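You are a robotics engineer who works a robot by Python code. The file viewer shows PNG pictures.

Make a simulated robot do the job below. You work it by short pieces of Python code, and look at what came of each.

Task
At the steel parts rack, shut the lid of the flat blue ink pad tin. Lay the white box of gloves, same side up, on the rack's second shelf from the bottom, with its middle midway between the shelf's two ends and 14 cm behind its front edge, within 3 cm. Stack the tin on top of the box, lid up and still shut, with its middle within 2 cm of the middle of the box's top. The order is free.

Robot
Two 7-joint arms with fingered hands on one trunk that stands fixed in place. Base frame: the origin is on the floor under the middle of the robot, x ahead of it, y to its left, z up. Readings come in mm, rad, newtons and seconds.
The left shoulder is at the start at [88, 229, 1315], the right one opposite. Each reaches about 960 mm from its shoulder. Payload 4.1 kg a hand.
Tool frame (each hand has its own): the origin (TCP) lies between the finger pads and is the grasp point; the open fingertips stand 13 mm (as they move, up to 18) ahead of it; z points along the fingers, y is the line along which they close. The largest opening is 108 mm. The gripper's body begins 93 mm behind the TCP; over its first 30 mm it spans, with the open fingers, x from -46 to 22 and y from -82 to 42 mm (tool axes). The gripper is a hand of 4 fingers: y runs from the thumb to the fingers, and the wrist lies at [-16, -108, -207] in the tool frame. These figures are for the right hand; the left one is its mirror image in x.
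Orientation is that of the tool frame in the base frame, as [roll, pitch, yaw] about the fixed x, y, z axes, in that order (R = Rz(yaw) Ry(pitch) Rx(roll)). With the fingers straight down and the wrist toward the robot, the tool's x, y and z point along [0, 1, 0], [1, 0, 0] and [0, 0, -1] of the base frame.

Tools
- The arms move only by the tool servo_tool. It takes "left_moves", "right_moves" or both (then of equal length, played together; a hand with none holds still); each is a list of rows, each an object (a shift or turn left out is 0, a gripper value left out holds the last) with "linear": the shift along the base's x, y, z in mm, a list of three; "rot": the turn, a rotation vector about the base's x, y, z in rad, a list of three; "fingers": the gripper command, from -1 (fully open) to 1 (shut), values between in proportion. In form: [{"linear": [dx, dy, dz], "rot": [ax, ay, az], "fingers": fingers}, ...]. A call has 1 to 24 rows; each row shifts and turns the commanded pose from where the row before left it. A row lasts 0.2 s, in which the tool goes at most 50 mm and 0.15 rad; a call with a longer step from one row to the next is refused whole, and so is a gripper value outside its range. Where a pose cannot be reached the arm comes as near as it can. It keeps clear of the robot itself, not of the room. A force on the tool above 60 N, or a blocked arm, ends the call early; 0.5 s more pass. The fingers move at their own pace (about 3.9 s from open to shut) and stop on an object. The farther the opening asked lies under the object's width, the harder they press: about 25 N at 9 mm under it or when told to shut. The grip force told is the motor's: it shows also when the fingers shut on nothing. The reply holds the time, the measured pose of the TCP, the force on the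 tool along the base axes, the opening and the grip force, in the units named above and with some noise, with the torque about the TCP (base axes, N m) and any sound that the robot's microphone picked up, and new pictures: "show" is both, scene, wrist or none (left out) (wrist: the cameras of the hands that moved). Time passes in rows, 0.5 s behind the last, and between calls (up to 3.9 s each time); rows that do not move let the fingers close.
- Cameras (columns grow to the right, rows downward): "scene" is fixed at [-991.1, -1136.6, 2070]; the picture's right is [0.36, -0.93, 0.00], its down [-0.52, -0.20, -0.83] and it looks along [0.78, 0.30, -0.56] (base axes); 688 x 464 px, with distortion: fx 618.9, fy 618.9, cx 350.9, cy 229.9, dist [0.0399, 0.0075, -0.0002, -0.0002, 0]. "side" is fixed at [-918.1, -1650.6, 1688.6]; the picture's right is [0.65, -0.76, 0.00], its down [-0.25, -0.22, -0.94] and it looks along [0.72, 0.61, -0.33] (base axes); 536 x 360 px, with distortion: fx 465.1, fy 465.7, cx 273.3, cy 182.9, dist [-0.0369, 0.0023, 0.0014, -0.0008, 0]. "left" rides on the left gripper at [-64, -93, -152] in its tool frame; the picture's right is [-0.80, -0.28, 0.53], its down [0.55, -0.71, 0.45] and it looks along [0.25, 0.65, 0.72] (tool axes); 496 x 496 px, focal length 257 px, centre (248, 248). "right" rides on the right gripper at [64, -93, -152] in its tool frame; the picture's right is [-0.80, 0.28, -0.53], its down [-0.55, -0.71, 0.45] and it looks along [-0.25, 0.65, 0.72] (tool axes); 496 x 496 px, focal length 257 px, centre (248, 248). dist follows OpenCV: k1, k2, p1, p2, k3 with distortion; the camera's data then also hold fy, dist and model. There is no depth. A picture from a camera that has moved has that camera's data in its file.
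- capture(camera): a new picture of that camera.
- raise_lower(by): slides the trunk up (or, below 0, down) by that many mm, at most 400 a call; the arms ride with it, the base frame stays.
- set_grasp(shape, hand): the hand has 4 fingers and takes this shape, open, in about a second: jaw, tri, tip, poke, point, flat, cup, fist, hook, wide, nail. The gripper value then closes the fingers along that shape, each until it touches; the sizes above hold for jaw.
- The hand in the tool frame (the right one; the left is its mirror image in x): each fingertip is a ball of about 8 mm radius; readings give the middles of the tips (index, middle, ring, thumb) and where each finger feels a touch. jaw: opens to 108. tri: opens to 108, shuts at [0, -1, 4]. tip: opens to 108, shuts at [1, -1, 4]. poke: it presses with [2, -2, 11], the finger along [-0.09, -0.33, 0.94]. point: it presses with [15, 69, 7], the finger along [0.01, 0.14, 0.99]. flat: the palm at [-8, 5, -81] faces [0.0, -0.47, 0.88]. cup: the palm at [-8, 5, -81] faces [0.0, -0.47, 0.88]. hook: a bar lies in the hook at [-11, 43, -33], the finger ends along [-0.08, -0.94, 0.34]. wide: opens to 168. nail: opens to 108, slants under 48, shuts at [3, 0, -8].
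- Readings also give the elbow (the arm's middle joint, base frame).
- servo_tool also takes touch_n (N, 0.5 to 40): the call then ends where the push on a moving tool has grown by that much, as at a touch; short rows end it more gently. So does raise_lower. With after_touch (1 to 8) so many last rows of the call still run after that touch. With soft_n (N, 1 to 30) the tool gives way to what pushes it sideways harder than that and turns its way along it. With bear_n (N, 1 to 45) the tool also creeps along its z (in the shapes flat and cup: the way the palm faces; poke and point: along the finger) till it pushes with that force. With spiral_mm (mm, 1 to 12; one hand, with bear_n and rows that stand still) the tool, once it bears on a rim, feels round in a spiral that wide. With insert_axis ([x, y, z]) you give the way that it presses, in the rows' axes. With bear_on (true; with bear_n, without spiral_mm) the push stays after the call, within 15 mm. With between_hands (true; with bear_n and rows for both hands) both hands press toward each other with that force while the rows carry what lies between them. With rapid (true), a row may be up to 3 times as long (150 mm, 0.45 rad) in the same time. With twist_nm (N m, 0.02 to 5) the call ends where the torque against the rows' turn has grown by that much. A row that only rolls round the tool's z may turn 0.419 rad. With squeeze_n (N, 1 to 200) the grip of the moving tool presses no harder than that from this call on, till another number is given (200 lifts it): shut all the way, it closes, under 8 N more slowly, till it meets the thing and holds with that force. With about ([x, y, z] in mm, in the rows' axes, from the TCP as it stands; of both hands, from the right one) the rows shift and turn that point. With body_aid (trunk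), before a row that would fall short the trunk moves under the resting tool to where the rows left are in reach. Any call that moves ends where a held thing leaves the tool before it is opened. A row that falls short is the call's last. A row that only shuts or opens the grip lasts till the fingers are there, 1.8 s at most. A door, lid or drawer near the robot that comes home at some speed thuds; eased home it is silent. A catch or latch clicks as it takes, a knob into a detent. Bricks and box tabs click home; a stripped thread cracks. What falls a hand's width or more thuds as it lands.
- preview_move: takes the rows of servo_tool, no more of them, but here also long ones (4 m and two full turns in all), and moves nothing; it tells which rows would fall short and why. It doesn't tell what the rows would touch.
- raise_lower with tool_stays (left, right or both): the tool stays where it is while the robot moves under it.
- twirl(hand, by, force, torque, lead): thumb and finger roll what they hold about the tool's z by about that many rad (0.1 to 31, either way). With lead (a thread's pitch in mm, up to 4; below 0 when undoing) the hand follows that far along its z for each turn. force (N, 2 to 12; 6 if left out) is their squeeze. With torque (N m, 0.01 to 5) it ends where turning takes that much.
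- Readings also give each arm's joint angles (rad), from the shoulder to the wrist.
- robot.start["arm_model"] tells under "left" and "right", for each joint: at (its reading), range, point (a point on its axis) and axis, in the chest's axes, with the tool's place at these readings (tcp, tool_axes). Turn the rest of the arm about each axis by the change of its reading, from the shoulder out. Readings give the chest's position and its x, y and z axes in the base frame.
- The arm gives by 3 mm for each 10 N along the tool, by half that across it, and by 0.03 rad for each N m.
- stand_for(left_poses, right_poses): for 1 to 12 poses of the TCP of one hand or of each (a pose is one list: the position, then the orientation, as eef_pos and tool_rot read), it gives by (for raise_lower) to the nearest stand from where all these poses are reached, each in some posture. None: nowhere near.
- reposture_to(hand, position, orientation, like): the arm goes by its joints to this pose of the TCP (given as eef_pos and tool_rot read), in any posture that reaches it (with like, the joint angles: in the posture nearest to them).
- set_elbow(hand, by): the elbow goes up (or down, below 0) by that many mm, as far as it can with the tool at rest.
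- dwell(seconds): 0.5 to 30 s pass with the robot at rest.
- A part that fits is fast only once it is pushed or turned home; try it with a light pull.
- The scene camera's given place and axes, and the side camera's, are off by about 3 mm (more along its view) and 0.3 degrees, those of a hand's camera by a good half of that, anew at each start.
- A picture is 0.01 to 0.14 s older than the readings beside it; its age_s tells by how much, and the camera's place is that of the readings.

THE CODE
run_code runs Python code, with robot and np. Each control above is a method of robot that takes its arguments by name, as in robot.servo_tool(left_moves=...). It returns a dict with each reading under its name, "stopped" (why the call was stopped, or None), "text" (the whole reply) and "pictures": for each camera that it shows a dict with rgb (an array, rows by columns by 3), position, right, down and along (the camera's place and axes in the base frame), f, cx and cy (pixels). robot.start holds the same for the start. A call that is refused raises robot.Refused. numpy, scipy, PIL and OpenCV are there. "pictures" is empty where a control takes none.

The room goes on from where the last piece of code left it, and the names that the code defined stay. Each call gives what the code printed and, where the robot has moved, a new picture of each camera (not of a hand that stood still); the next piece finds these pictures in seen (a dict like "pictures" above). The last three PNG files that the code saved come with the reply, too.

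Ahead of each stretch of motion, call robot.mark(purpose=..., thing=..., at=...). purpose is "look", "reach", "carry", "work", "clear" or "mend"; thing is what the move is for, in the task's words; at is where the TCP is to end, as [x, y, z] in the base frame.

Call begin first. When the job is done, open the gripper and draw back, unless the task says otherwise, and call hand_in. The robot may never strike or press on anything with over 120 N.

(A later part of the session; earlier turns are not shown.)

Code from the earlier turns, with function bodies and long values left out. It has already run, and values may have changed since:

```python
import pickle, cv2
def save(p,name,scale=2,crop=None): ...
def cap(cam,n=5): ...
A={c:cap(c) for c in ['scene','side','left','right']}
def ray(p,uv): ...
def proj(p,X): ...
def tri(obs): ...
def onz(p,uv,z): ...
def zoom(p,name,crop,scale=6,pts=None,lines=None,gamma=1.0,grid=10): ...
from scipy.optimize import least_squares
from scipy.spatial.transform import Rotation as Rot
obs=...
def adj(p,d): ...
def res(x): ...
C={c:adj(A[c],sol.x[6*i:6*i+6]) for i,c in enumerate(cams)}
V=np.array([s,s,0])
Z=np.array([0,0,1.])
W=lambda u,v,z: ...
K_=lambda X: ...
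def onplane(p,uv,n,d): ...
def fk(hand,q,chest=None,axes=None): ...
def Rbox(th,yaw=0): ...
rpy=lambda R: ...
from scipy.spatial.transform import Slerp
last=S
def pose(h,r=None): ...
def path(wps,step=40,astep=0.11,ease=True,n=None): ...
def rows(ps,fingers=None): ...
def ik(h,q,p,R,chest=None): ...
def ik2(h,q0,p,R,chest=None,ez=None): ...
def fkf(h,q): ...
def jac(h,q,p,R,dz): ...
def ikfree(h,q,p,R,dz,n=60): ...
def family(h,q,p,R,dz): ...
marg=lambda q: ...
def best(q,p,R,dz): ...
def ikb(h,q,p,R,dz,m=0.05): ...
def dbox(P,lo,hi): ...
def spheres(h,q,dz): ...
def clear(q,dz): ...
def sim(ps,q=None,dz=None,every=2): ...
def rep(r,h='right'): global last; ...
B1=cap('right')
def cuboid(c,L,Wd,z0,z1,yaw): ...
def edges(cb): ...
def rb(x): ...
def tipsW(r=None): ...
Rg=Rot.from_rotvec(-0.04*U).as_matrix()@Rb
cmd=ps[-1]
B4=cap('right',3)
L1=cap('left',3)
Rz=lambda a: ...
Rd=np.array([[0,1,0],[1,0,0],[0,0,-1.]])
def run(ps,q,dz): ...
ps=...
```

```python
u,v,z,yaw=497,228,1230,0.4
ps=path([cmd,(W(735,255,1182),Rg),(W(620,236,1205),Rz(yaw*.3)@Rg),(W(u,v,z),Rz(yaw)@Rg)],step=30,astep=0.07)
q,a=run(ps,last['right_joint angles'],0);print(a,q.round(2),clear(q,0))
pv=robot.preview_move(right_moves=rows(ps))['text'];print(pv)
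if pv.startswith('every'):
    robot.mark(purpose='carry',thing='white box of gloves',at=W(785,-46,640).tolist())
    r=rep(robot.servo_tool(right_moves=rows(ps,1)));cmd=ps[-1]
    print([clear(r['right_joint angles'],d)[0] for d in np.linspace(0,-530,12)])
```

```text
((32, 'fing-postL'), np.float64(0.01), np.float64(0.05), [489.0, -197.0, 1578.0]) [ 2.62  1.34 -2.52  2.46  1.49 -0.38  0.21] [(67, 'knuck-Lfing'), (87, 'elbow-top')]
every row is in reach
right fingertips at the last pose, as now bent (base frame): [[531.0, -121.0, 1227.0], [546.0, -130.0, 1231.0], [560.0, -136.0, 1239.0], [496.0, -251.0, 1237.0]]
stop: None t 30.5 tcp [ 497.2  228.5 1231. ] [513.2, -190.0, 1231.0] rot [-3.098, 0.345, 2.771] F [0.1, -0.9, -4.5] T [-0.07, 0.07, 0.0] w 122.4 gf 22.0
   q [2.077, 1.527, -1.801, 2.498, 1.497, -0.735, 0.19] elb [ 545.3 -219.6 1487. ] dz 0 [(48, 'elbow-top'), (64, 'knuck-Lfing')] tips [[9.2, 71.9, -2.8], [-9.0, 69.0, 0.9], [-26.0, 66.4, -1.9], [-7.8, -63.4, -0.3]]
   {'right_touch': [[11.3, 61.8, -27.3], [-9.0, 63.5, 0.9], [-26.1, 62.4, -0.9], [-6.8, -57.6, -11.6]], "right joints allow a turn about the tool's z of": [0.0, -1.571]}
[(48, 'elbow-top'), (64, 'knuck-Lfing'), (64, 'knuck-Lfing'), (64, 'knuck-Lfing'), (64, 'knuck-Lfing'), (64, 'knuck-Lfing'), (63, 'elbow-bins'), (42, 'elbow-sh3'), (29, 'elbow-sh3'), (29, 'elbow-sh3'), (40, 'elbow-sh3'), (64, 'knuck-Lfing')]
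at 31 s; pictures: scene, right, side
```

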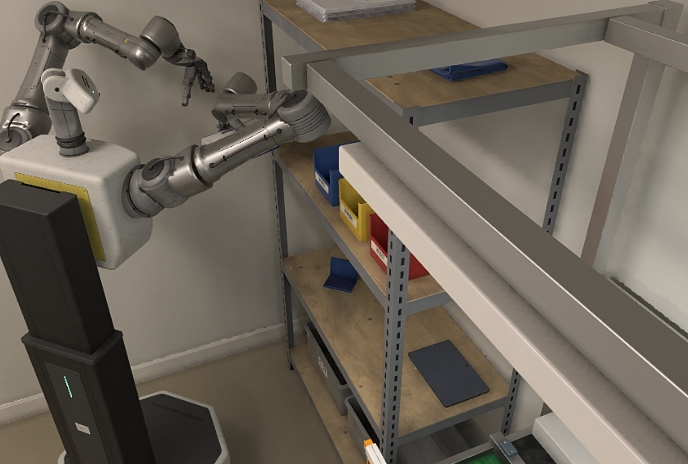

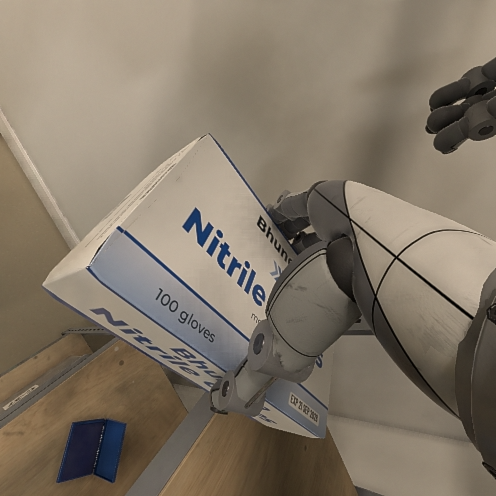

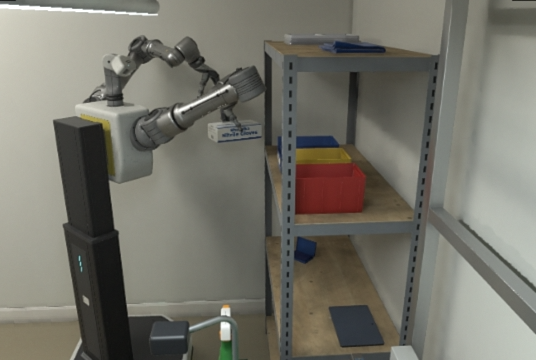

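```python
B5=cap('right',5)
print(K_(onplane(C['side'],(265.5,88),V,-220)),K_(onplane(C['side'],(263,130),V,215)))
robot.mark(purpose='carry',thing='white box of gloves',at=W(785,-46,640).tolist())
r=rep(robot.raise_lower(by=-330))
if r['stopped'] is None and K_(r['right_elbow'])[0]<556:
    r=rep(robot.raise_lower(by=-210))
```

```text
[ 618.7 -220.  1465.1] [ 633.9  215.  1218.6]
stop: None t 35.2 tcp [496.  228.5 900.3] [512.3, -189.2, 900.3] rot [-3.098, 0.345, 2.771] F [0.1, 0.1, -4.1] T [0.0, 0.03, 0.01] w 122.0 gf 22.0
   q [2.082, 1.527, -1.808, 2.496, 1.497, -0.733, 0.188] elb [ 547.8 -220.7 1154.9] dz -329 [(46, 'elbow-sh3'), (63, 'elbow-bins')] tips [[9.3, 73.3, -3.1], [-9.0, 69.0, 0.9], [-26.0, 66.4, -1.9], [-6.8, -63.2, -0.4]]
   {'right_touch': [[11.0, 62.1, -27.8], [-8.7, 62.3, 0.7], [-26.2, 62.4, -0.9], [-7.1, -57.4, -9.1]]}
stop: None t 38.3 tcp [496.  229.8 690.1] [513.2, -188.2, 690.1] rot [-3.098, 0.345, 2.771] F [-0.2, 0.6, -4.2] T [-0.02, 0.0, -0.02] w 121.7 gf 21.3
   q [2.08, 1.525, -1.806, 2.494, 1.499, -0.733, 0.185] elb [ 546.3 -221.   945.8] dz -540 [(66, 'knuck-Lfing'), (73, 'elbow-sh3')] tips [[9.3, 73.3, -3.1], [-9.0, 69.0, 0.9], [-26.0, 66.4, -1.9], [-6.8, -63.2, -0.4]]
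   {'right_touch': [[10.8, 62.3, -28.5], [-8.4, 61.5, 0.9], [-26.2, 61.9, -0.6], [-6.7, -56.2, -10.4]]}
at 38 s; pictures: scene, right, left, side
```

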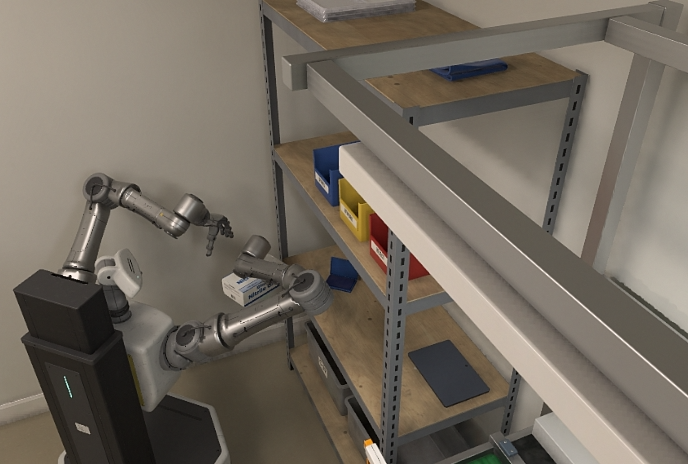

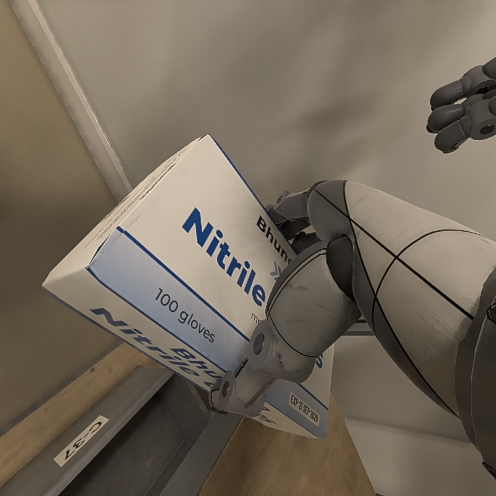

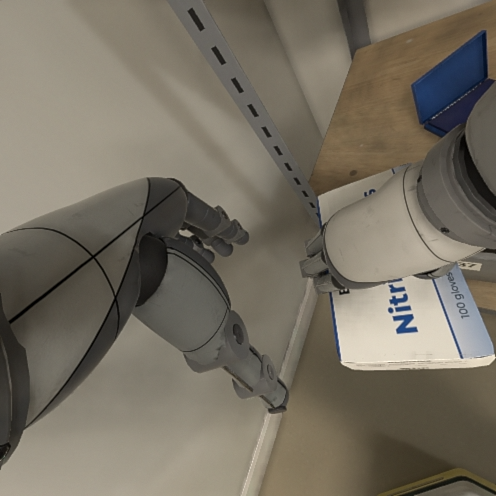

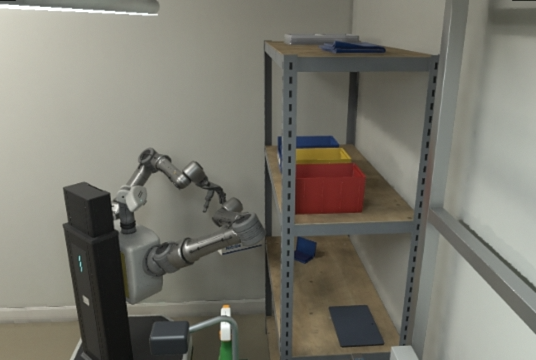

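```python
L2=cap('left',5)
cmd=(pose('right')[0],cmd[1])
ps=path([cmd,(W(600,165,690),Rz(0.3)@Rg),(W(715,30,678),Rz(0.1)@Rg),(W(784,-48,651),Rg)],step=30,astep=0.07)
q,a=run(ps,last['right_joint angles'],-540);print(a,q.round(2))
pv=robot.preview_move(right_moves=rows(ps))['text'];print(pv)
if pv.startswith('every') and a[0][0]>25:
    robot.mark(purpose='carry',thing='white box of gloves',at=W(784,-48,640).tolist())
    r=rep(robot.servo_tool(right_moves=rows(ps,1)));cmd=ps[-1]
    if r['stopped'] is None and np.linalg.norm(pose('right')[0]-cmd[0])<6:
        r=rep(robot.servo_tool(right_moves=[dict(linear=[0,0,-3])]*7,touch_n=4.5))
```

```text
((67, 'knuck-Lfing'), np.float64(0.0), np.float64(0.02), [474.0, -379.0, 864.0]) [ 1.97  2.03 -1.96  1.95  1.9  -0.86 -0.71]
every row is in reach
right fingertips at the last pose, as now bent (base frame): [[565.0, -532.0, 648.0], [575.0, -548.0, 651.0], [585.0, -559.0, 659.0], [481.0, -639.0, 656.0]]
stop: None t 42.6 tcp [784.2 -48.9 651.1] [519.9, -589.1, 651.1] rot [-3.101, 0.35, 2.37] F [-0.3, 0.7, -4.9] T [-0.02, 0.05, 0.0] w 121.7 gf 21.9
   q [1.936, 2.033, -1.901, 1.953, 1.906, -0.866, -0.71] elb [ 469.5 -379.2  861.5] dz -540 [(61, 'ttip-sh2'), (127, 'elbow-postR')] tips [[9.3, 73.3, -3.1], [-9.0, 69.0, 0.9], [-26.0, 66.4, -1.9], [-6.8, -63.2, -0.4]]
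   {'right_touch': [[11.2, 62.5, -27.8], [-9.5, 62.2, 1.5], [-25.3, 61.5, -0.7], [-6.7, -56.9, -10.2]], "right joints allow a turn about the tool's z of": [2.967, -2.793]}
stop: stopped in row 5 (right hand): the force on the tool changed by as much as was asked; the commanded pose now lies on the row's line, as far along as the tool got t 44.0 tcp [784.5 -50.3 644.8] [519.2, -590.3, 644.8] rot [-3.104, 0.347, 2.369] F [-0.1, 0.1, -2.6] T [0.05, -0.04, -0.01] w 121.7 gf 22.0
   q [1.92, 2.032, -1.906, 1.955, 1.908, -0.845, -0.716] elb [ 469.5 -379.2  861.5] dz -540 [(54, 'ttip-sh2'), (127, 'elbow-postR')] tips [[9.3, 73.3, -3.1], [-9.0, 69.0, 0.9], [-26.0, 66.4, -1.9], [-8.3, -63.0, -0.4]]
   {'right_touch': [[11.4, 61.5, -27.4], [-10.1, 61.9, 1.9], [-26.8, 62.5, -0.5], [-7.0, -56.6, -8.9]], "right joints allow a turn about the tool's z of": [2.967, -2.793], 'stopped in row 5 (right hand)': "the force on the tool changed by as much as was asked; the commanded pose now lies on the row's line, as far along as the tool got"}
at 44 s; pictures: scene, right, side
```

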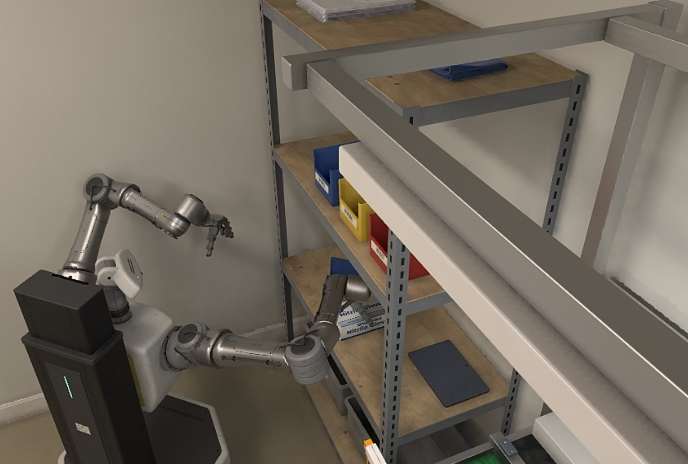

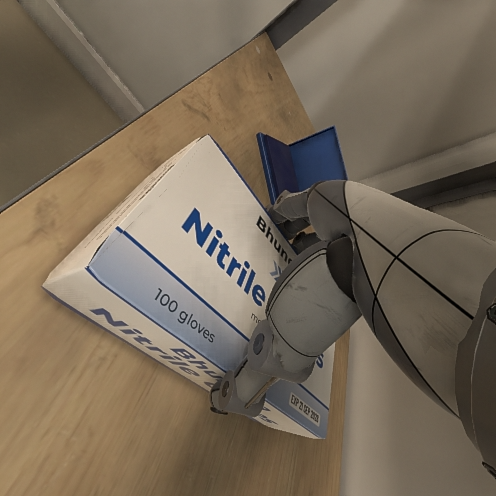

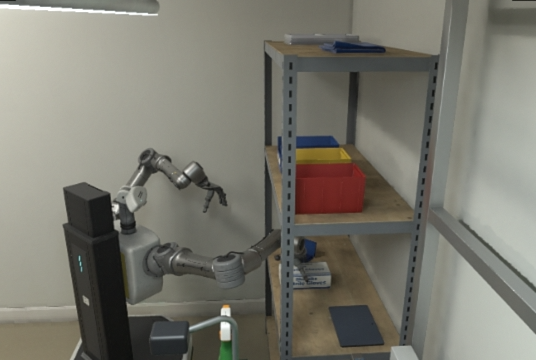

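```python
B6=cap('right',5);L3=cap('left',5)
for z in [593,596]:
    print('edge',[K_(onz(B6,uv,z)) for uv in [(0,212),(262,35)]],'box',K_(onz(B6,(41.5,285),z)),[K_(onz(B6,uv,z+63)) for uv in [(209,133.5),(87,268),(324,439)]])
zoom(L3,'a.png',(395,15,496,165),8,grid=10,gamma=.55)
zoom(B6,'b.png',(245,115,355,215),10,grid=10,gamma=.55)
zoom(B5,'c.png',(45,405,140,496),10,grid=10,gamma=.55)
```

```text
edge [array([650.1, -80.3, 593. ]), array([652.4, 404.7, 593. ])] box [688.2 -98.6 593. ] [array([688.4,  21.1, 656. ]), array([689.4, -98.9, 656. ]), array([907.8, -98. , 656. ])]
edge [array([650.5, -81.2, 596. ]), array([652.7, 395.5, 596. ])] box [688.  -99.3 596. ] [array([688. ,  16.8, 659. ]), array([689. , -99.8, 659. ]), array([901.5, -99.1, 659. ])]
at 44 s; pictures: a.png, b.png, c.png
```

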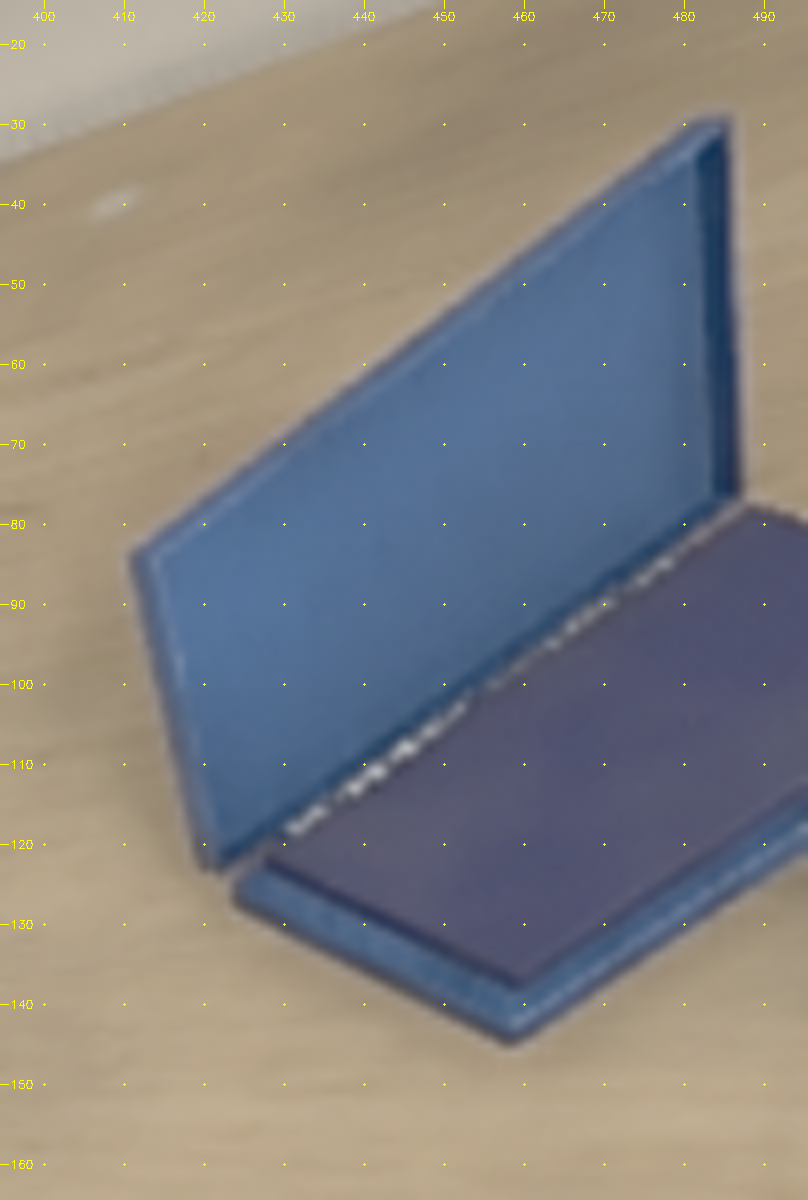

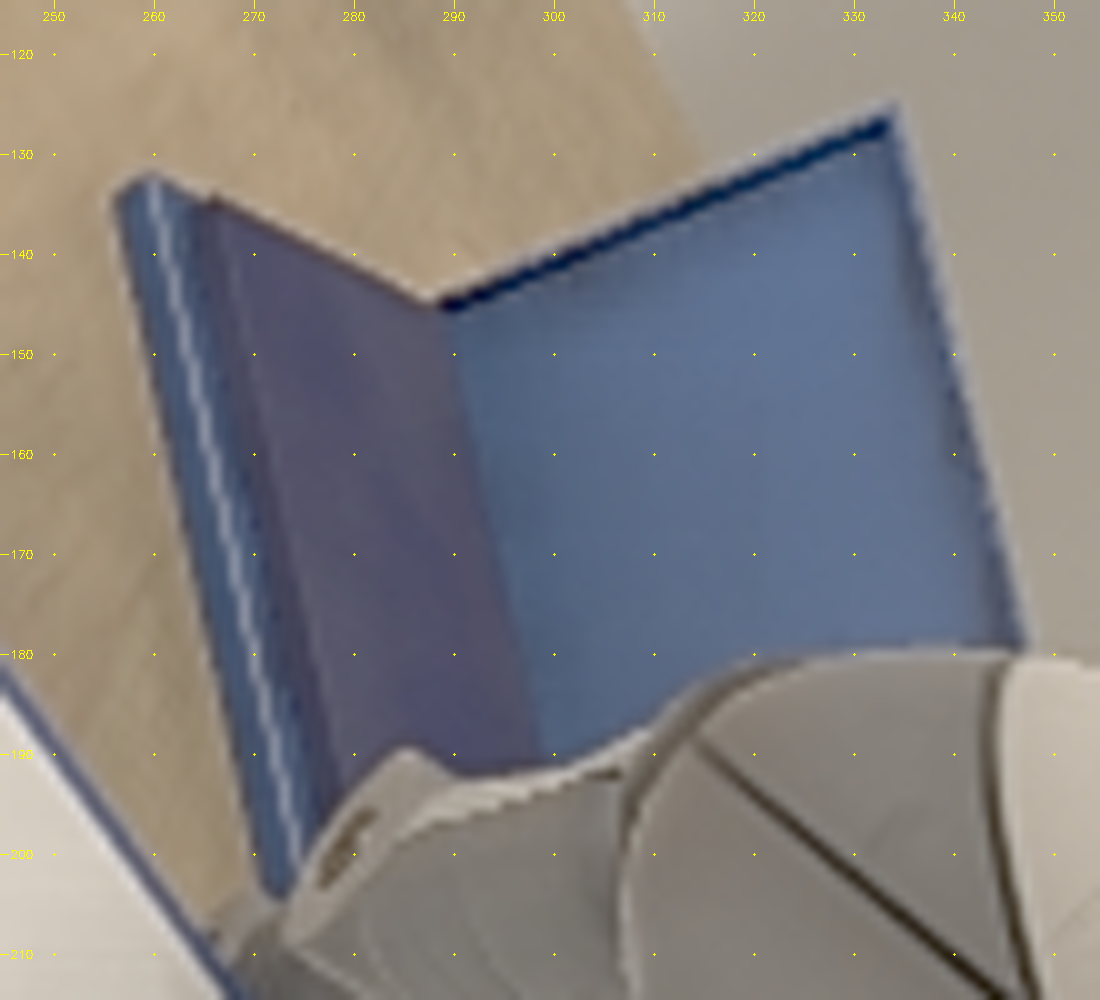

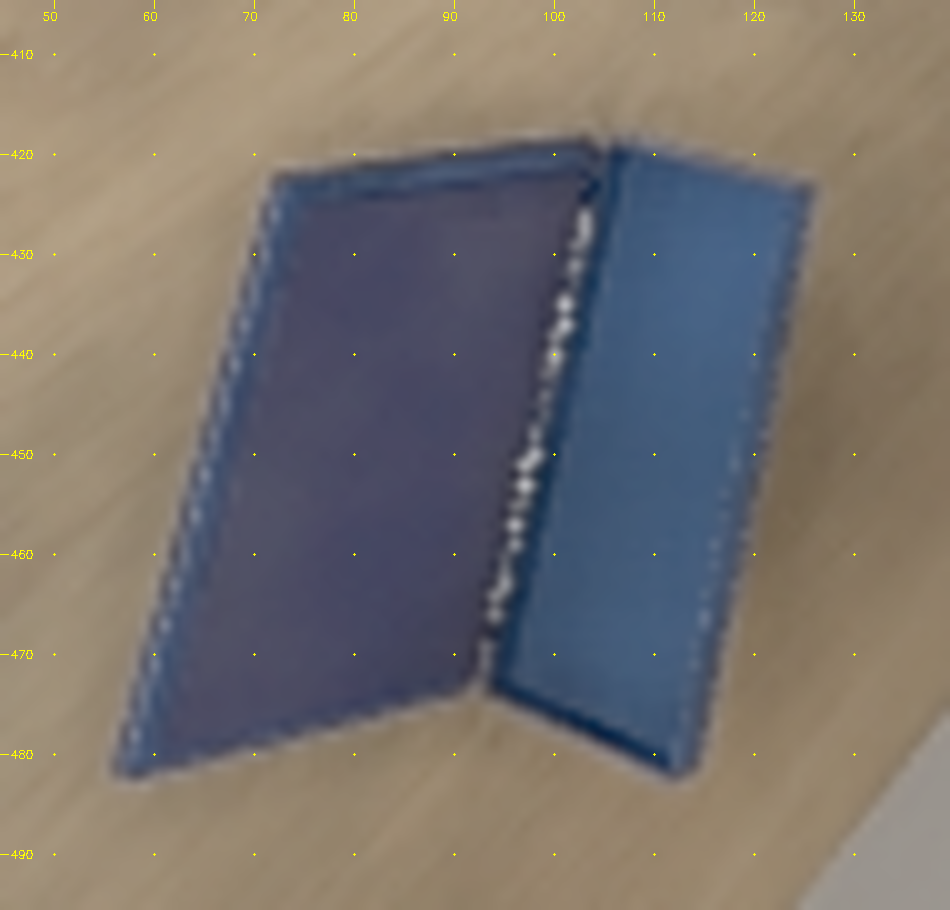

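```python
T_={
'BFL':[(L3,(458.5,145.3)),(B6,(255.7,134.5)),(B5,(71.5,422))],
'TFL':[(L3,(459,142.5)),(B6,(259.7,131.7))],
'BBL':[(L3,(423.5,127.5)),(B5,(103.5,418.3))],
'BFR':[(B6,(271,204.5)),(B5,(55.5,482))],
'padFL':[(L3,(459.5,137)),(B6,(266,134))],
'rimL':[(L3,(413.5,83)),(B6,(333.8,125))],
'outL':[(L3,(410.5,83.5)),(B5,(126.3,423)),(B6,(334.7,125))],
'rimR':[(L3,(486,28.8)),(B5,(112,482.5))],
'outR':[(L3,(482,29.5)),(B5,(114.3,481.5))],
'hingeR':[(L3,(487.5,77)),(B5,(93,473))],
'lidBL':[(L3,(419,123.3)),(B5,(107.5,418.3))]}
for k,o in T_.items(): print(k,*tri(o))
```

```text
BFL [ 656.3 -389.9  599.2] [[0.9, 2.4], [0.7, -0.9], [1.2, 0.9]]
TFL [ 658.  -390.5  605.7] [[0.2, 1.3], [1.4, 0.3]]
BBL [ 719.5 -383.   611.8] [[0.9, -0.1], [0.5, -0.4]]
BFR [ 653.1 -491.9  604.2] [[2.0, 1.6], [-0.6, -1.5]]
padFL [ 662.8 -394.7  611. ] [[0.1, 0.9], [1.0, 0.2]]
rimL [ 744.7 -387.3  676.6] [[-0.1, 2.6], [2.5, 0.3]]
outL [ 747.1 -385.2  676.5] [[0.5, 2.7], [0.6, 0.4], [1.8, -0.4]]
rimR [ 739.  -489.7  685.6] [[0.7, -0.1], [0.4, -0.3]]
outR [ 744.7 -489.5  683.9] [[0.8, -0.1], [0.4, -0.4]]
hingeR [ 724.3 -488.2  618.8] [[0.8, -0.1], [0.4, -0.4]]
lidBL [ 727.1 -382.1  617.6] [[1.4, -0.1], [0.7, -0.7]]
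at 44 s; pictures: none, as the robot has not moved
```

```python
def adjc(p,d):
    M=np.stack([p['right'],p['down'],p['along']],1)
    return adj(p,np.r_[M@d[:3],M@d[3:]])
PIC={'scene':(A['scene'],0),'side':(A['side'],1),'left':(A['left'],2),'right':(A['right'],3),'L3':(L3,2),'B6':(B6,3),'B5':(B5,3),'B1':(B1,3)}
def tinpts(t):
    x,y,z,yaw,Lx,Ly,hb,hl,ang=t
    a=Rz(yaw)[:,0];b=Rz(yaw)[:,1];c=np.array([x,y,z]);o={}
    d=-a*np.cos(ang)+Z*np.sin(ang);n=a*np.sin(ang)+Z*np.cos(ang)
    for s_,sg in [('L',1),('R',-1)]:
        e=c+b*Ly/2*sg
        o['BF'+s_]=e-a*Lx/2;o['BB'+s_]=e+a*Lx/2;o['TF'+s_]=o['BF'+s_]+Z*hb;h=o['hinge'+s_]=o['BB'+s_]+Z*hb
        o['rim'+s_]=h+d*Lx;o['out'+s_]=h+d*Lx+n*hl;o['lidB'+s_]=h+n*hl
    return o
def tinlines(t):
    o=tinpts(t);L=[(o[k+'L'],o[k+'R']) for k in ['BF','BB','TF','hinge','rim','out']]
    for s_ in 'LR': L+=[(o[a+s_],o[b+s_]) for a,b in [('BF','BB'),('TF','hinge'),('BF','TF'),('hinge','rim'),('rim','out'),('out','lidB')]]
    return L
nm={id(L3):'L3',id(B6):'B6',id(B5):'B5'}
TO=[(k,nm[id(p)],uv) for k,o in T_.items() if k!='padFL' for p,uv in o]
TO+=[('outL',c,uv) for c,uv in obs['lTL'].items()]+[('outR',c,uv) for c,uv in obs['lTR'].items()]+[('BFL',c,uv) for c,uv in obs['tFL'].items()]+[('BFR',c,uv) for c,uv in obs['tFR'].items()]
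TO+=[('BFL','B1',(148,361)),('BFR','B1',(164,392.5)),('outL','B1',(183,341.5))]
ob2={k:dict(o) for k,o in obs.items() if k[0] not in 'tl' or k=='tab'}
ob2['k1']['B1']=(153.5,311);ob2['w']['B1']=(143,305);ob2['k2']['B1']=(146,458.3)
def blob(p,uv,r=5):
    g=cv2.GaussianBlur(p['rgb'].mean(2),(0,0),1.2);u,v=uv;w=g[v-r:v+r+1,u-r:u+r+1];w=np.clip(np.median(w)-w,0,None)**2
    yy,xx=np.mgrid[v-r:v+r+1,u-r:u+r+1];return ((w*xx).sum()/w.sum(),(w*yy).sum()/w.sum())
ob2['k1']['L3']=blob(L3,(353,172),7);print(ob2['k1']['L3'])
k2=list(ob2)
def res2(x):
    r=[]
    for i in range(4):
        d=x[6*i:6*i+6];s=1 if i<2 else 0.6;r+=list(d[:3]/(3*s))+list(d[3:]/(0.004*s))
    Cc={n:adjc(p,x[6*i:6*i+6]) for n,(p,i) in PIC.items()}
    t=x[24:33];o=tinpts(t)
    for k,c,uv in TO: r+=list((proj(Cc[c],o[k])[0]-uv)/0.8)
    for j,k in enumerate(k2):
        X=x[33+3*j:36+3*j]
        if k in('k1','w','k2','k3','k4'): r.append((X[2]-t[2])/0.5)
        for c,uv in ob2[k].items(): r+=list((proj(Cc[c],X)[0]-uv)/0.6)
    return np.array(r)
x0=np.r_[np.zeros(24),[695,-443,595,0.03,70,108,7,5,1.85],np.concatenate([tri([(PIC[c][0],uv) for c,uv in ob2[k].items()])[0] for k in k2])]
s2=least_squares(res2,x0,x_scale='jac');CE=s2.x[:24].reshape(4,6);tin=s2.x[24:33]
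print(CE.round(4),tin.round(3),np.sqrt(np.mean(s2.fun**2)));print(np.sqrt(np.diag(np.linalg.inv(s2.jac.T@s2.jac)))[24:33].round(2))
zoom(adjc(L3,CE[2]),'a.png',(395,15,496,165),8,grid=10,gamma=.55,lines=tinlines(tin))
zoom(adjc(B6,CE[3]),'b.png',(245,115,355,215),10,grid=10,gamma=.55,lines=tinlines(tin))
```

```text
(np.float64(352.52167331394025), np.float64(172.74327857993026))
[[-0.3028  0.3508  3.2594 -0.0029 -0.0016  0.0006]
 [ 0.5615  0.3433 -0.3919 -0.0009  0.0009 -0.0004]
 [ 1.6113  0.5863  1.074  -0.0048  0.0022  0.0031]
 [ 0.1338  2.4684 -2.6064  0.0028  0.0017  0.0009]] [ 692.301 -441.616  599.457    0.022   71.522  106.136    7.124    6.274    1.757] 0.7842283907704032
[1.16 0.84 1.55 0.   0.59 0.57 0.91 0.88 0.01]
at 44 s; pictures: a.png, b.png
```

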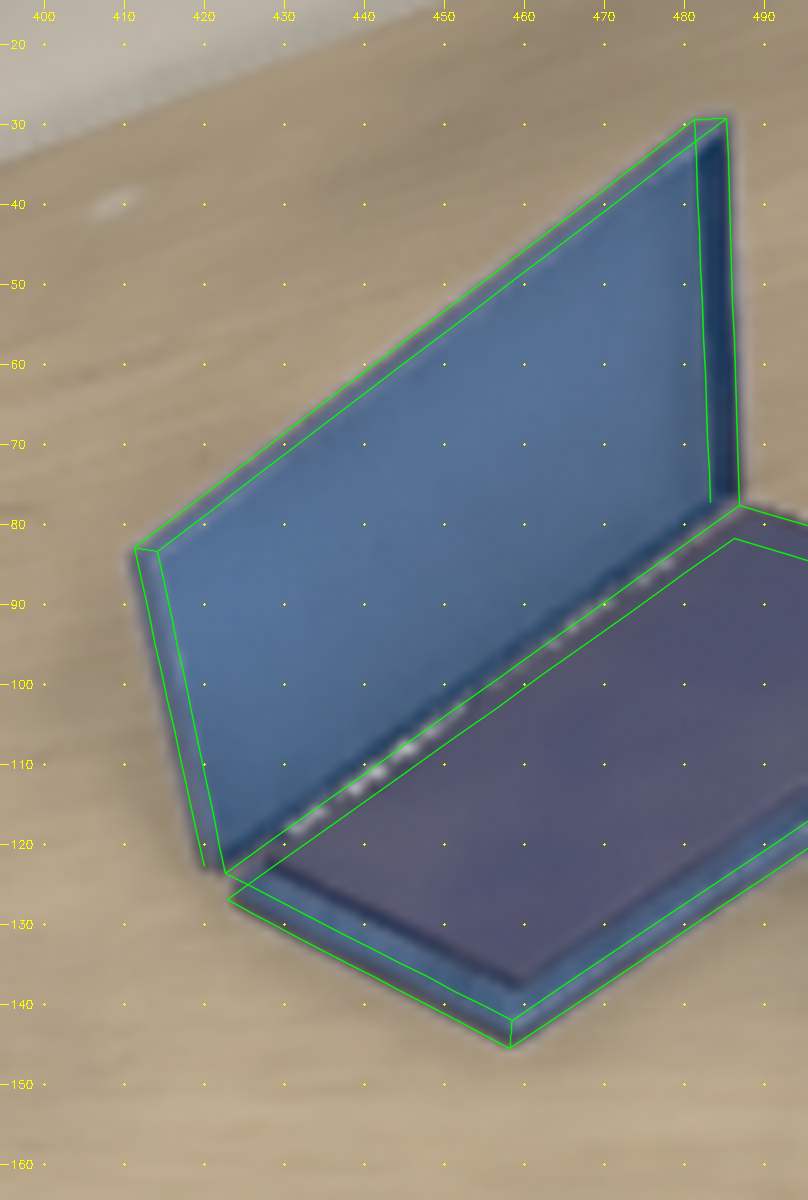

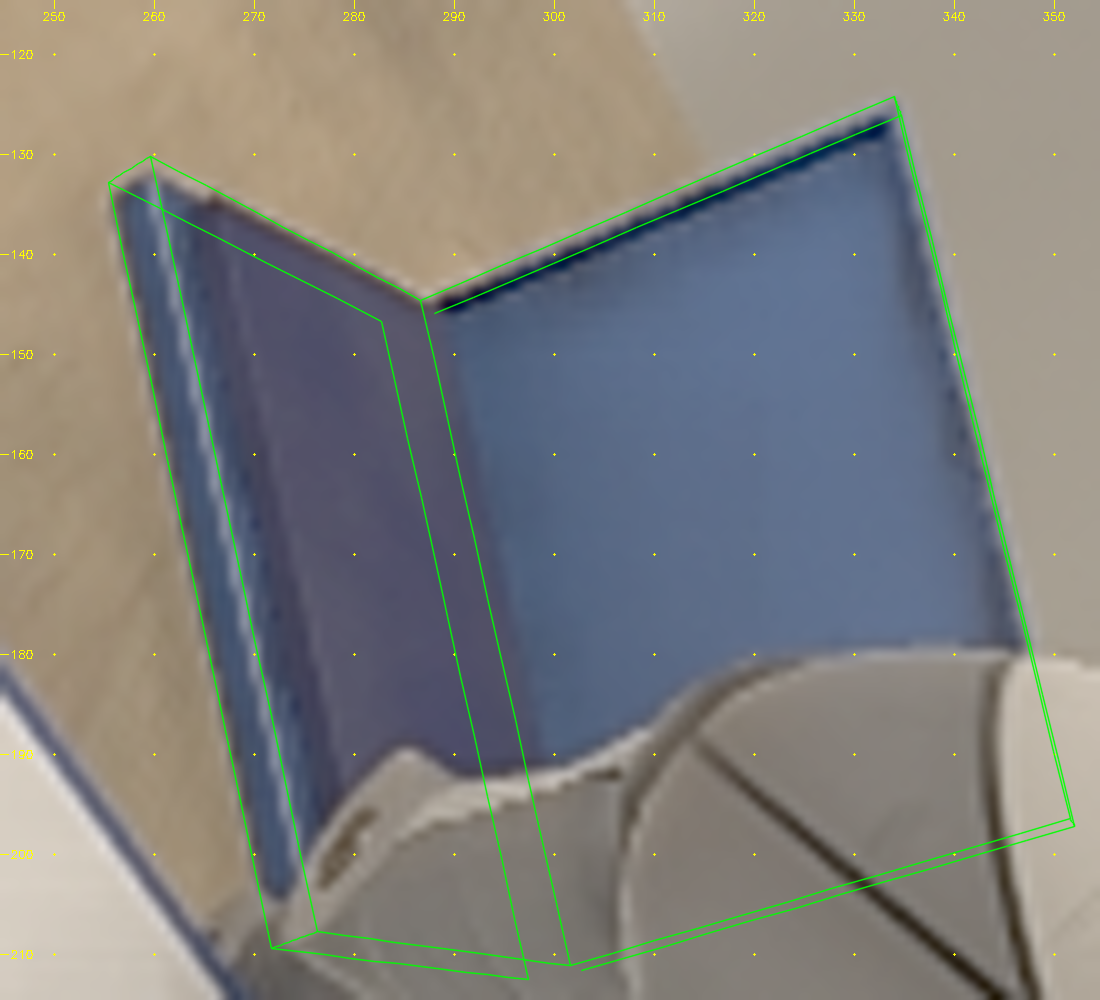

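```python
CC=lambda p,i:adjc(p,CE[i])
sc0=CC(A['scene'],0);r0=CC(A['right'],3);l0=CC(A['left'],2);z2=599.5
print('front',[K_(onz(sc0,uv,z2))[0] for uv in [(282.5,262),(309.5,309),(340,362.5),(380,431.5)]],[K_(onz(r0,uv,z2))[0] for uv in [(147.5,243),(180,358),(219.5,495)]],[K_(onz(CC(B6,3),uv,z2))[0] for uv in [(0,212),(262,35)]])
print('left',[K_(onz(r0,uv,z2))[1] for uv in [(152,236.5),(211,231.5)]],[K_(onz(sc0,uv,z2))[1] for uv in [(288,256.7),(337,245)]],'right',[K_(onz(sc0,uv,z2))[1] for uv in [(398,436.3),(507,395)]])
print('box',K_(onz(CC(B6,3),(41.5,285),z2)),[K_(onz(CC(B6,3),uv,z2+61)) for uv in [(209,133.5),(87,268),(324,439)]])
Rt=Rz(tin[3])@Rd;ta=Rz(tin[3])[:,0];tb=Rz(tin[3])[:,1];tc=tin[:3].copy()
hinge=tc+ta*tin[4]/2+Z*tin[6]
p,R=pose('right')
above=hinge+ta*(42-61)+Z*100
ps=path([(p,R),(p+W(-3,3,38),R),(p+W(10,90,66),Slerp([0,1],Rot.from_matrix([R,Rt]))(0.45).as_matrix()),(above,Rt)],step=35,astep=0.1)
q=sim(ps);print(robot.preview_move(right_moves=rows(ps))['text'])
q=sim(path([ps[-1],(above-Z*40,Rt),(hinge-ta*115+Z*20,Rt),(tc+Z*15,Rt),(tc+Z*100,Rt),(W(794,-42,690),Rz(.78)@Rt)]),q)
```

```text
front [np.float64(648.8), np.float64(646.9), np.float64(644.7), np.float64(644.5)] [np.float64(648.5), np.float64(646.4), np.float64(646.9)] [np.float64(651.2), np.float64(652.6)]
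left [np.float64(419.9), np.float64(420.7)] [np.float64(417.3), np.float64(411.8)] right [np.float64(-520.2), np.float64(-520.9)]
box [ 688.2 -102.6  599.5] [array([688.2,  14.1, 660.5]), array([ 689.4, -102.9,  660.5]), array([ 901.3, -101.9,  660.5])]
2 [782. -44. 688.] elb [ 474. -377.  869.] [ 1.96  2.02 -1.84  1.93  1.92 -0.94 -0.64] 0.0 [(91, 'ttip-sh2'), (104, 'wrist-sh3')]
4 [788.  -0. 707.] elb [ 497. -349.  883.] [ 1.96  1.92 -1.83  1.91  1.83 -0.93 -0.32] 0.0 [(85, 'wrist-sh3'), (107, 'ttip-sh2')]
6 [797.  56. 711.] elb [ 523. -309.  899.] [ 1.95  1.79 -1.84  1.87  1.74 -0.89  0.01] 0.0 [(81, 'wrist-sh3'), (109, 'ttip-sh2')]
8 [805. 116. 710.] elb [ 547. -259.  913.] [ 1.94  1.64 -1.85  1.8   1.66 -0.88  0.33] 0.0 [(81, 'wrist-sh3'), (108, 'ttip-sh2')]
10 [812. 177. 707.] elb [ 565. -203.  922.] [ 1.92  1.48 -1.87  1.7   1.62 -0.87  0.58] 0.0 [(81, 'elbow-sh3'), (106, 'ttip-sh2')]
11 [813. 189. 707.] elb [ 568. -192.  923.] [ 1.92  1.45 -1.87  1.68  1.61 -0.88  0.62] 0.001 [(78, 'elbow-sh3'), (105, 'ttip-sh2')]
every row is in reach
right fingertips at the last pose, as now bent (base frame): [[783.0, -430.0, 708.0], [778.0, -448.0, 704.0], [778.0, -465.0, 707.0], [647.0, -451.0, 706.0]]
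2 [803. 179. 653.] elb [ 570. -206.  908.] [ 1.85  1.49 -1.91  1.79  1.49 -0.78  0.73] 0.0 [(51, 'ttip-sh2'), (90, 'elbow-sh3')]
4 [751. 125. 630.] elb [ 546. -272.  897.] [ 1.85  1.67 -1.95  2.05  1.32 -0.78  0.86] 0.0 [(29, 'ttip-sh2'), (112, 'elbow-sh3')]
6 [795. 170. 615.] elb [ 572. -214.  898.] [ 1.81  1.51 -1.96  1.85  1.38 -0.71  0.82] 0.0 [(14, 'ttip-sh2'), (98, 'elbow-sh3')]
8 [802. 177. 683.] elb [ 565. -208.  918.] [ 1.91  1.49 -1.91  1.77  1.55 -0.83  0.69] 0.0 [(82, 'ttip-sh2'), (84, 'elbow-sh3')]
10 [801. 165. 699.] elb [ 562. -219.  919.] [ 1.92  1.52 -1.86  1.72  1.74 -0.84  0.36] 0.0 [(86, 'elbow-sh3'), (98, 'ttip-sh2')]
12 [800. 117. 698.] elb [ 552. -251.  909.] [ 1.88  1.62 -1.8   1.68  1.98 -0.89 -0.07] 0.0 [(91, 'wrist-sh3'), (97, 'ttip-sh2')]
14 [797.  42. 695.] elb [ 535. -291.  898.] [ 1.84  1.73 -1.74  1.61  2.2  -1.03 -0.5 ] 0.0 [(85, 'fore-sh3'), (94, 'ttip-sh2')]
16 [794. -28. 691.] elb [ 520. -319.  890.] [ 1.81  1.82 -1.73  1.53  2.33 -1.18 -0.81] 0.0 [(80, 'fore-sh3'), (89, 'ttip-sh2')]
17 [794. -42. 690.] elb [ 517. -323.  888.] [ 1.81  1.83 -1.73  1.51  2.36 -1.21 -0.86] 0.0 [(80, 'fore-sh3'), (88, 'ttip-sh2')]
at 44 s; pictures: scene, side
```

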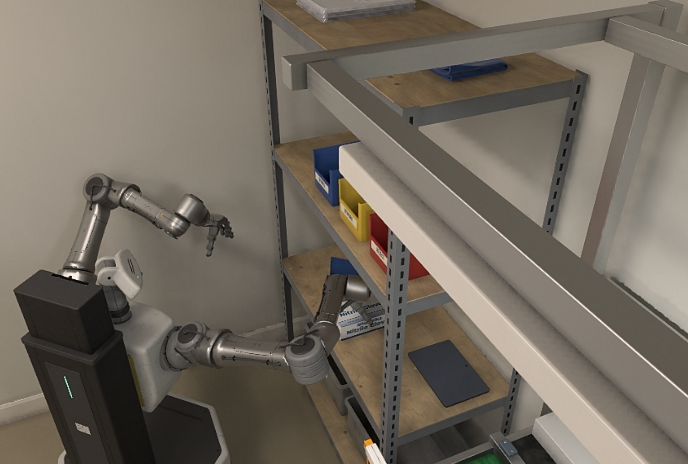

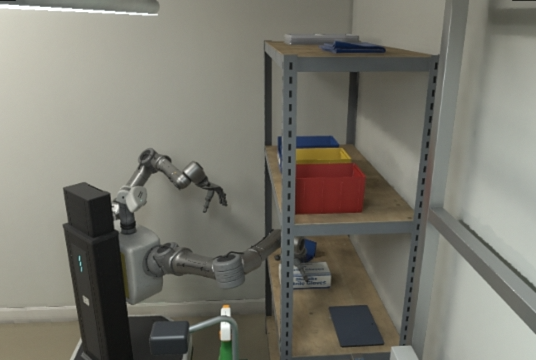

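```python
robot.mark(purpose='clear',thing='white box of gloves',at=(p+W(-3,3,38)).tolist())
r=rep(robot.servo_tool(right_moves=[dict(fingers=-0.8)]))
print(K_(tipsW()))
if r['right_grip_width']>138:
    p,R=pose('right')
    ps=path([(p,R),(p+W(-3,0,38),R),(p+W(10,90,66),Slerp([0,1],Rot.from_matrix([R,Rt]))(0.45).as_matrix()),(above,Rt)],step=35,astep=0.1)
    robot.mark(purpose='reach',thing='lid of the flat blue ink pad tin',at=above.tolist())
    r=rep(robot.servo_tool(right_moves=rows(ps)));cmd=ps[-1]
    if r['stopped'] is None: r=rep(robot.set_grasp(shape='tri',hand='right'))
    print(tipsW().round(1))
    B7=cap('right',4);L4=cap('left',4)
    zoom(CC(B7,3),'a.png',(60,150,380,470),3,grid=20,gamma=.6,lines=tinlines(tin),pts=tipsW())
    zoom(CC(L4,2),'b.png',(370,0,496,165),6,grid=10,gamma=.55,lines=tinlines(tin),pts=tipsW())
```

```text
stop: None t 45.7 tcp [784.5 -50.1 644.5] [519.3, -590.2, 644.5] rot [-3.101, 0.345, 2.371] F [-1.2, 1.1, 0.9] T [-0.08, 0.04, -0.02] w 150.8 gf 0.0
   q [1.918, 2.03, -1.906, 1.955, 1.906, -0.846, -0.714] elb [ 476.7 -381.1  863.9] dz -540 [(53, 'ttip-sh2'), (127, 'elbow-postR')] tips [[8.7, 83.3, -12.0], [-9.9, 83.2, -11.5], [-26.4, 84.3, -14.1], [-10.0, -84.4, -10.9]]
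   {'left_mean force': [0.0, -0.13, -0.02], 'right_mean force': [0.02, -0.11, -0.5], 'right_touch': [None, None, None, [-3.1, -58.9, -18.9]], "right joints allow a turn about the tool's z of": [2.967, -2.793]}
[[ 772.2   33.4  649.7]
 [ 789.9   33.6  655.5]
 [ 804.5   35.   663.5]
 [ 790.3 -133.9  661.4]]
stop: None t 48.4 tcp [813.  190.5 706.5] [709.6, -440.2, 706.5] rot [-3.137, 0.002, 1.597] F [-0.3, 0.1, -0.4] T [0.01, 0.02, 0.0] w 150.8 gf 0.0
   q [1.925, 1.454, -1.859, 1.686, 1.613, -0.89, 0.621] elb [ 566.3 -191.6  923.9] dz -540 [(77, 'wrist-sh3'), (111, 'ttip-sh2')] tips [[7.9, 83.5, -10.4], [-9.9, 83.2, -11.5], [-26.4, 84.3, -14.1], [-10.0, -81.8, -10.6]]
   {"right joints allow a turn about the tool's z of": [2.443, -1.571]}
stop: None t 49.3 tcp [813.3 191.6 706.3] [710.6, -439.6, 706.3] rot [-3.139, 0.003, 1.598] F [0.6, -0.4, 0.1] T [-0.03, 0.02, 0.0] w 105.6 gf 0.1
   q [1.925, 1.452, -1.861, 1.684, 1.613, -0.885, 0.621] elb [ 566.3 -191.6  923.9] dz -540 [(77, 'elbow-sh3'), (111, 'ttip-sh2')] tips [[9.2, 60.5, 4.4], [-10.3, 63.0, 4.7], [-26.9, -6.7, -56.4], [-7.3, -62.3, 2.0]]
[[ 770.8 -428.8  701.7]
 [ 773.8 -448.2  701.5]
 [ 704.8 -466.5  762.8]
 [ 648.5 -448.6  704.5]]
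at 49 s; pictures: scene, right, side, a.png, b.png
```

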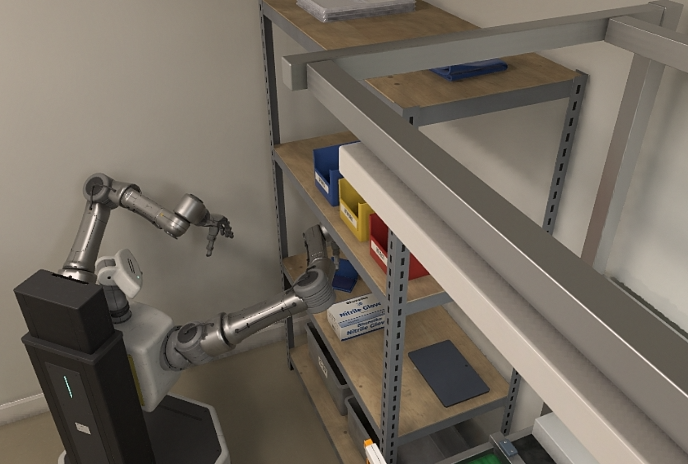

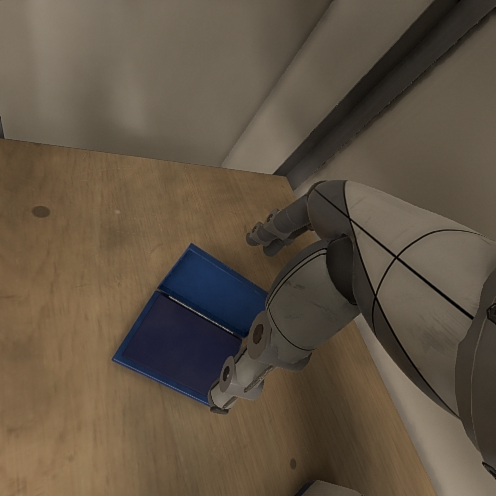

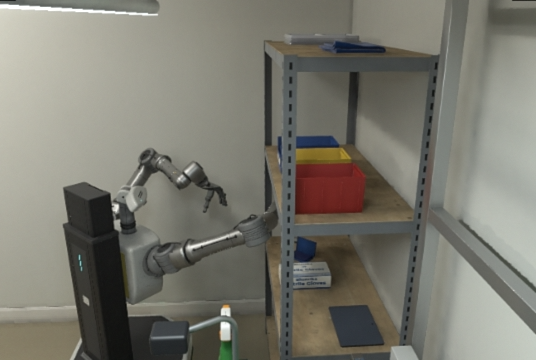

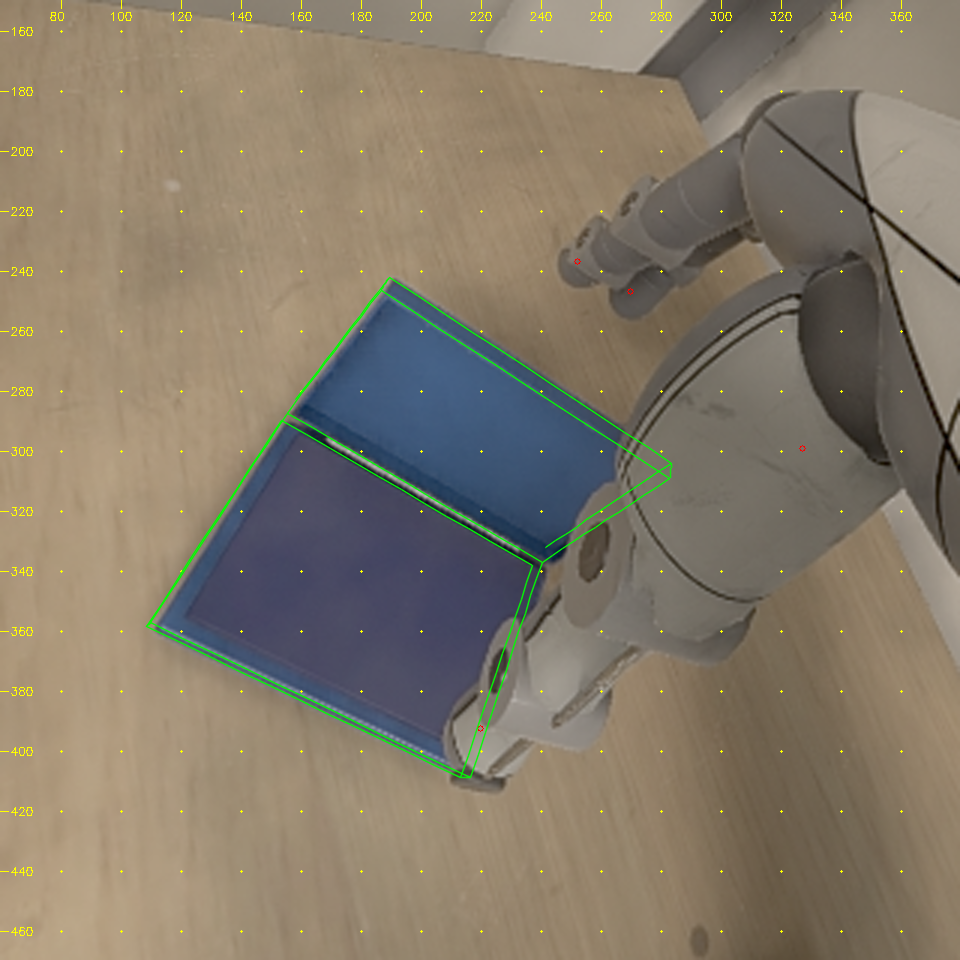

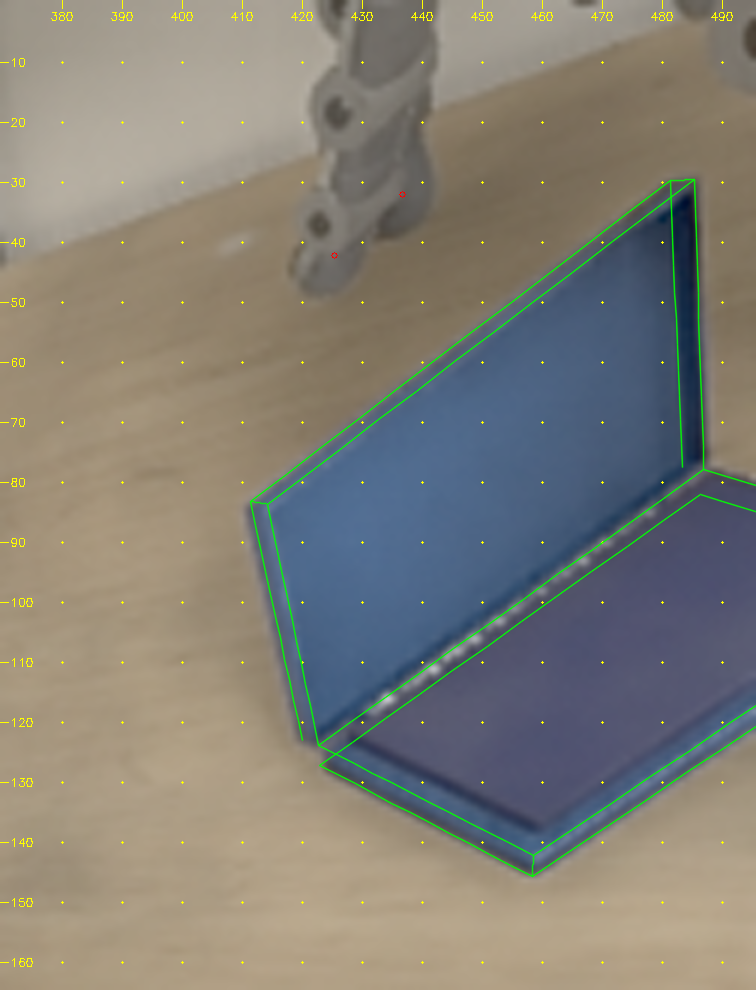

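```python
tc=tin[:3]+tb*-2;hinge=tc+ta*tin[4]/2+Z*tin[6]
ftip=Rt@np.array([-0.5,61.5,4.5])
def arc(deg,r=60,off=14.5):
    a=np.radians(deg);d=-ta*np.cos(a)+Z*np.sin(a);n=ta*np.sin(a)+Z*np.cos(a)
    return hinge+d*r+n*off-ftip
ps=[cmd,((cmd[0]+arc(101,66,27))/2+ta*1,Rt),(arc(101,66,26),Rt),(arc(101,61,18),Rt)]+[(arc(d),Rt) for d in [95,85,74,63,52,41,31,22,14,8,4]]
robot.mark(purpose='work',thing='lid of the flat blue ink pad tin',at=arc(0).tolist())
r=rep(robot.servo_tool(right_moves=rows(ps,-1)));cmd=ps[-1]
print(tipsW().round(1))
B8=cap('right',4);L5=cap('left',4)
t2=tin.copy();t2[8]=0
zoom(CC(B8,3),'a.png',(170,140,340,300),6,grid=20,gamma=.6,lines=tinlines(t2),pts=tipsW())
zoom(CC(L5,2),'b.png',(370,30,496,165),6,grid=10,gamma=.55,lines=tinlines(t2),pts=tipsW())
```

```text
stop: None t 52.5 tcp [744.6 115.8 630.5] [608.4, -444.6, 630.5] rot [-3.139, 0.003, 1.598] F [0.0, -0.4, 0.0] T [0.02, 0.03, 0.01] w 105.1 gf 0.0
   q [1.874, 1.707, -1.957, 2.089, 1.314, -0.799, 0.859] elb [ 541.3 -280.1  892.7] dz -541 [(33, 'ttip-sh2'), (116, 'elbow-sh3')] tips [[9.0, 61.0, 4.1], [-9.8, 62.1, 4.6], [-27.1, -8.1, -59.9], [-7.4, -61.4, 2.0]]
   {"right joints allow a turn about the tool's z of": [2.443, -3.491], 'heard': 'thud'}
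[[ 669.1 -434.   626.2]
 [ 670.7 -452.7  625.8]
 [ 601.2 -471.7  690.5]
 [ 547.2 -453.7  628.7]]
at 53 s; pictures: scene, right, side, a.png, b.png
```

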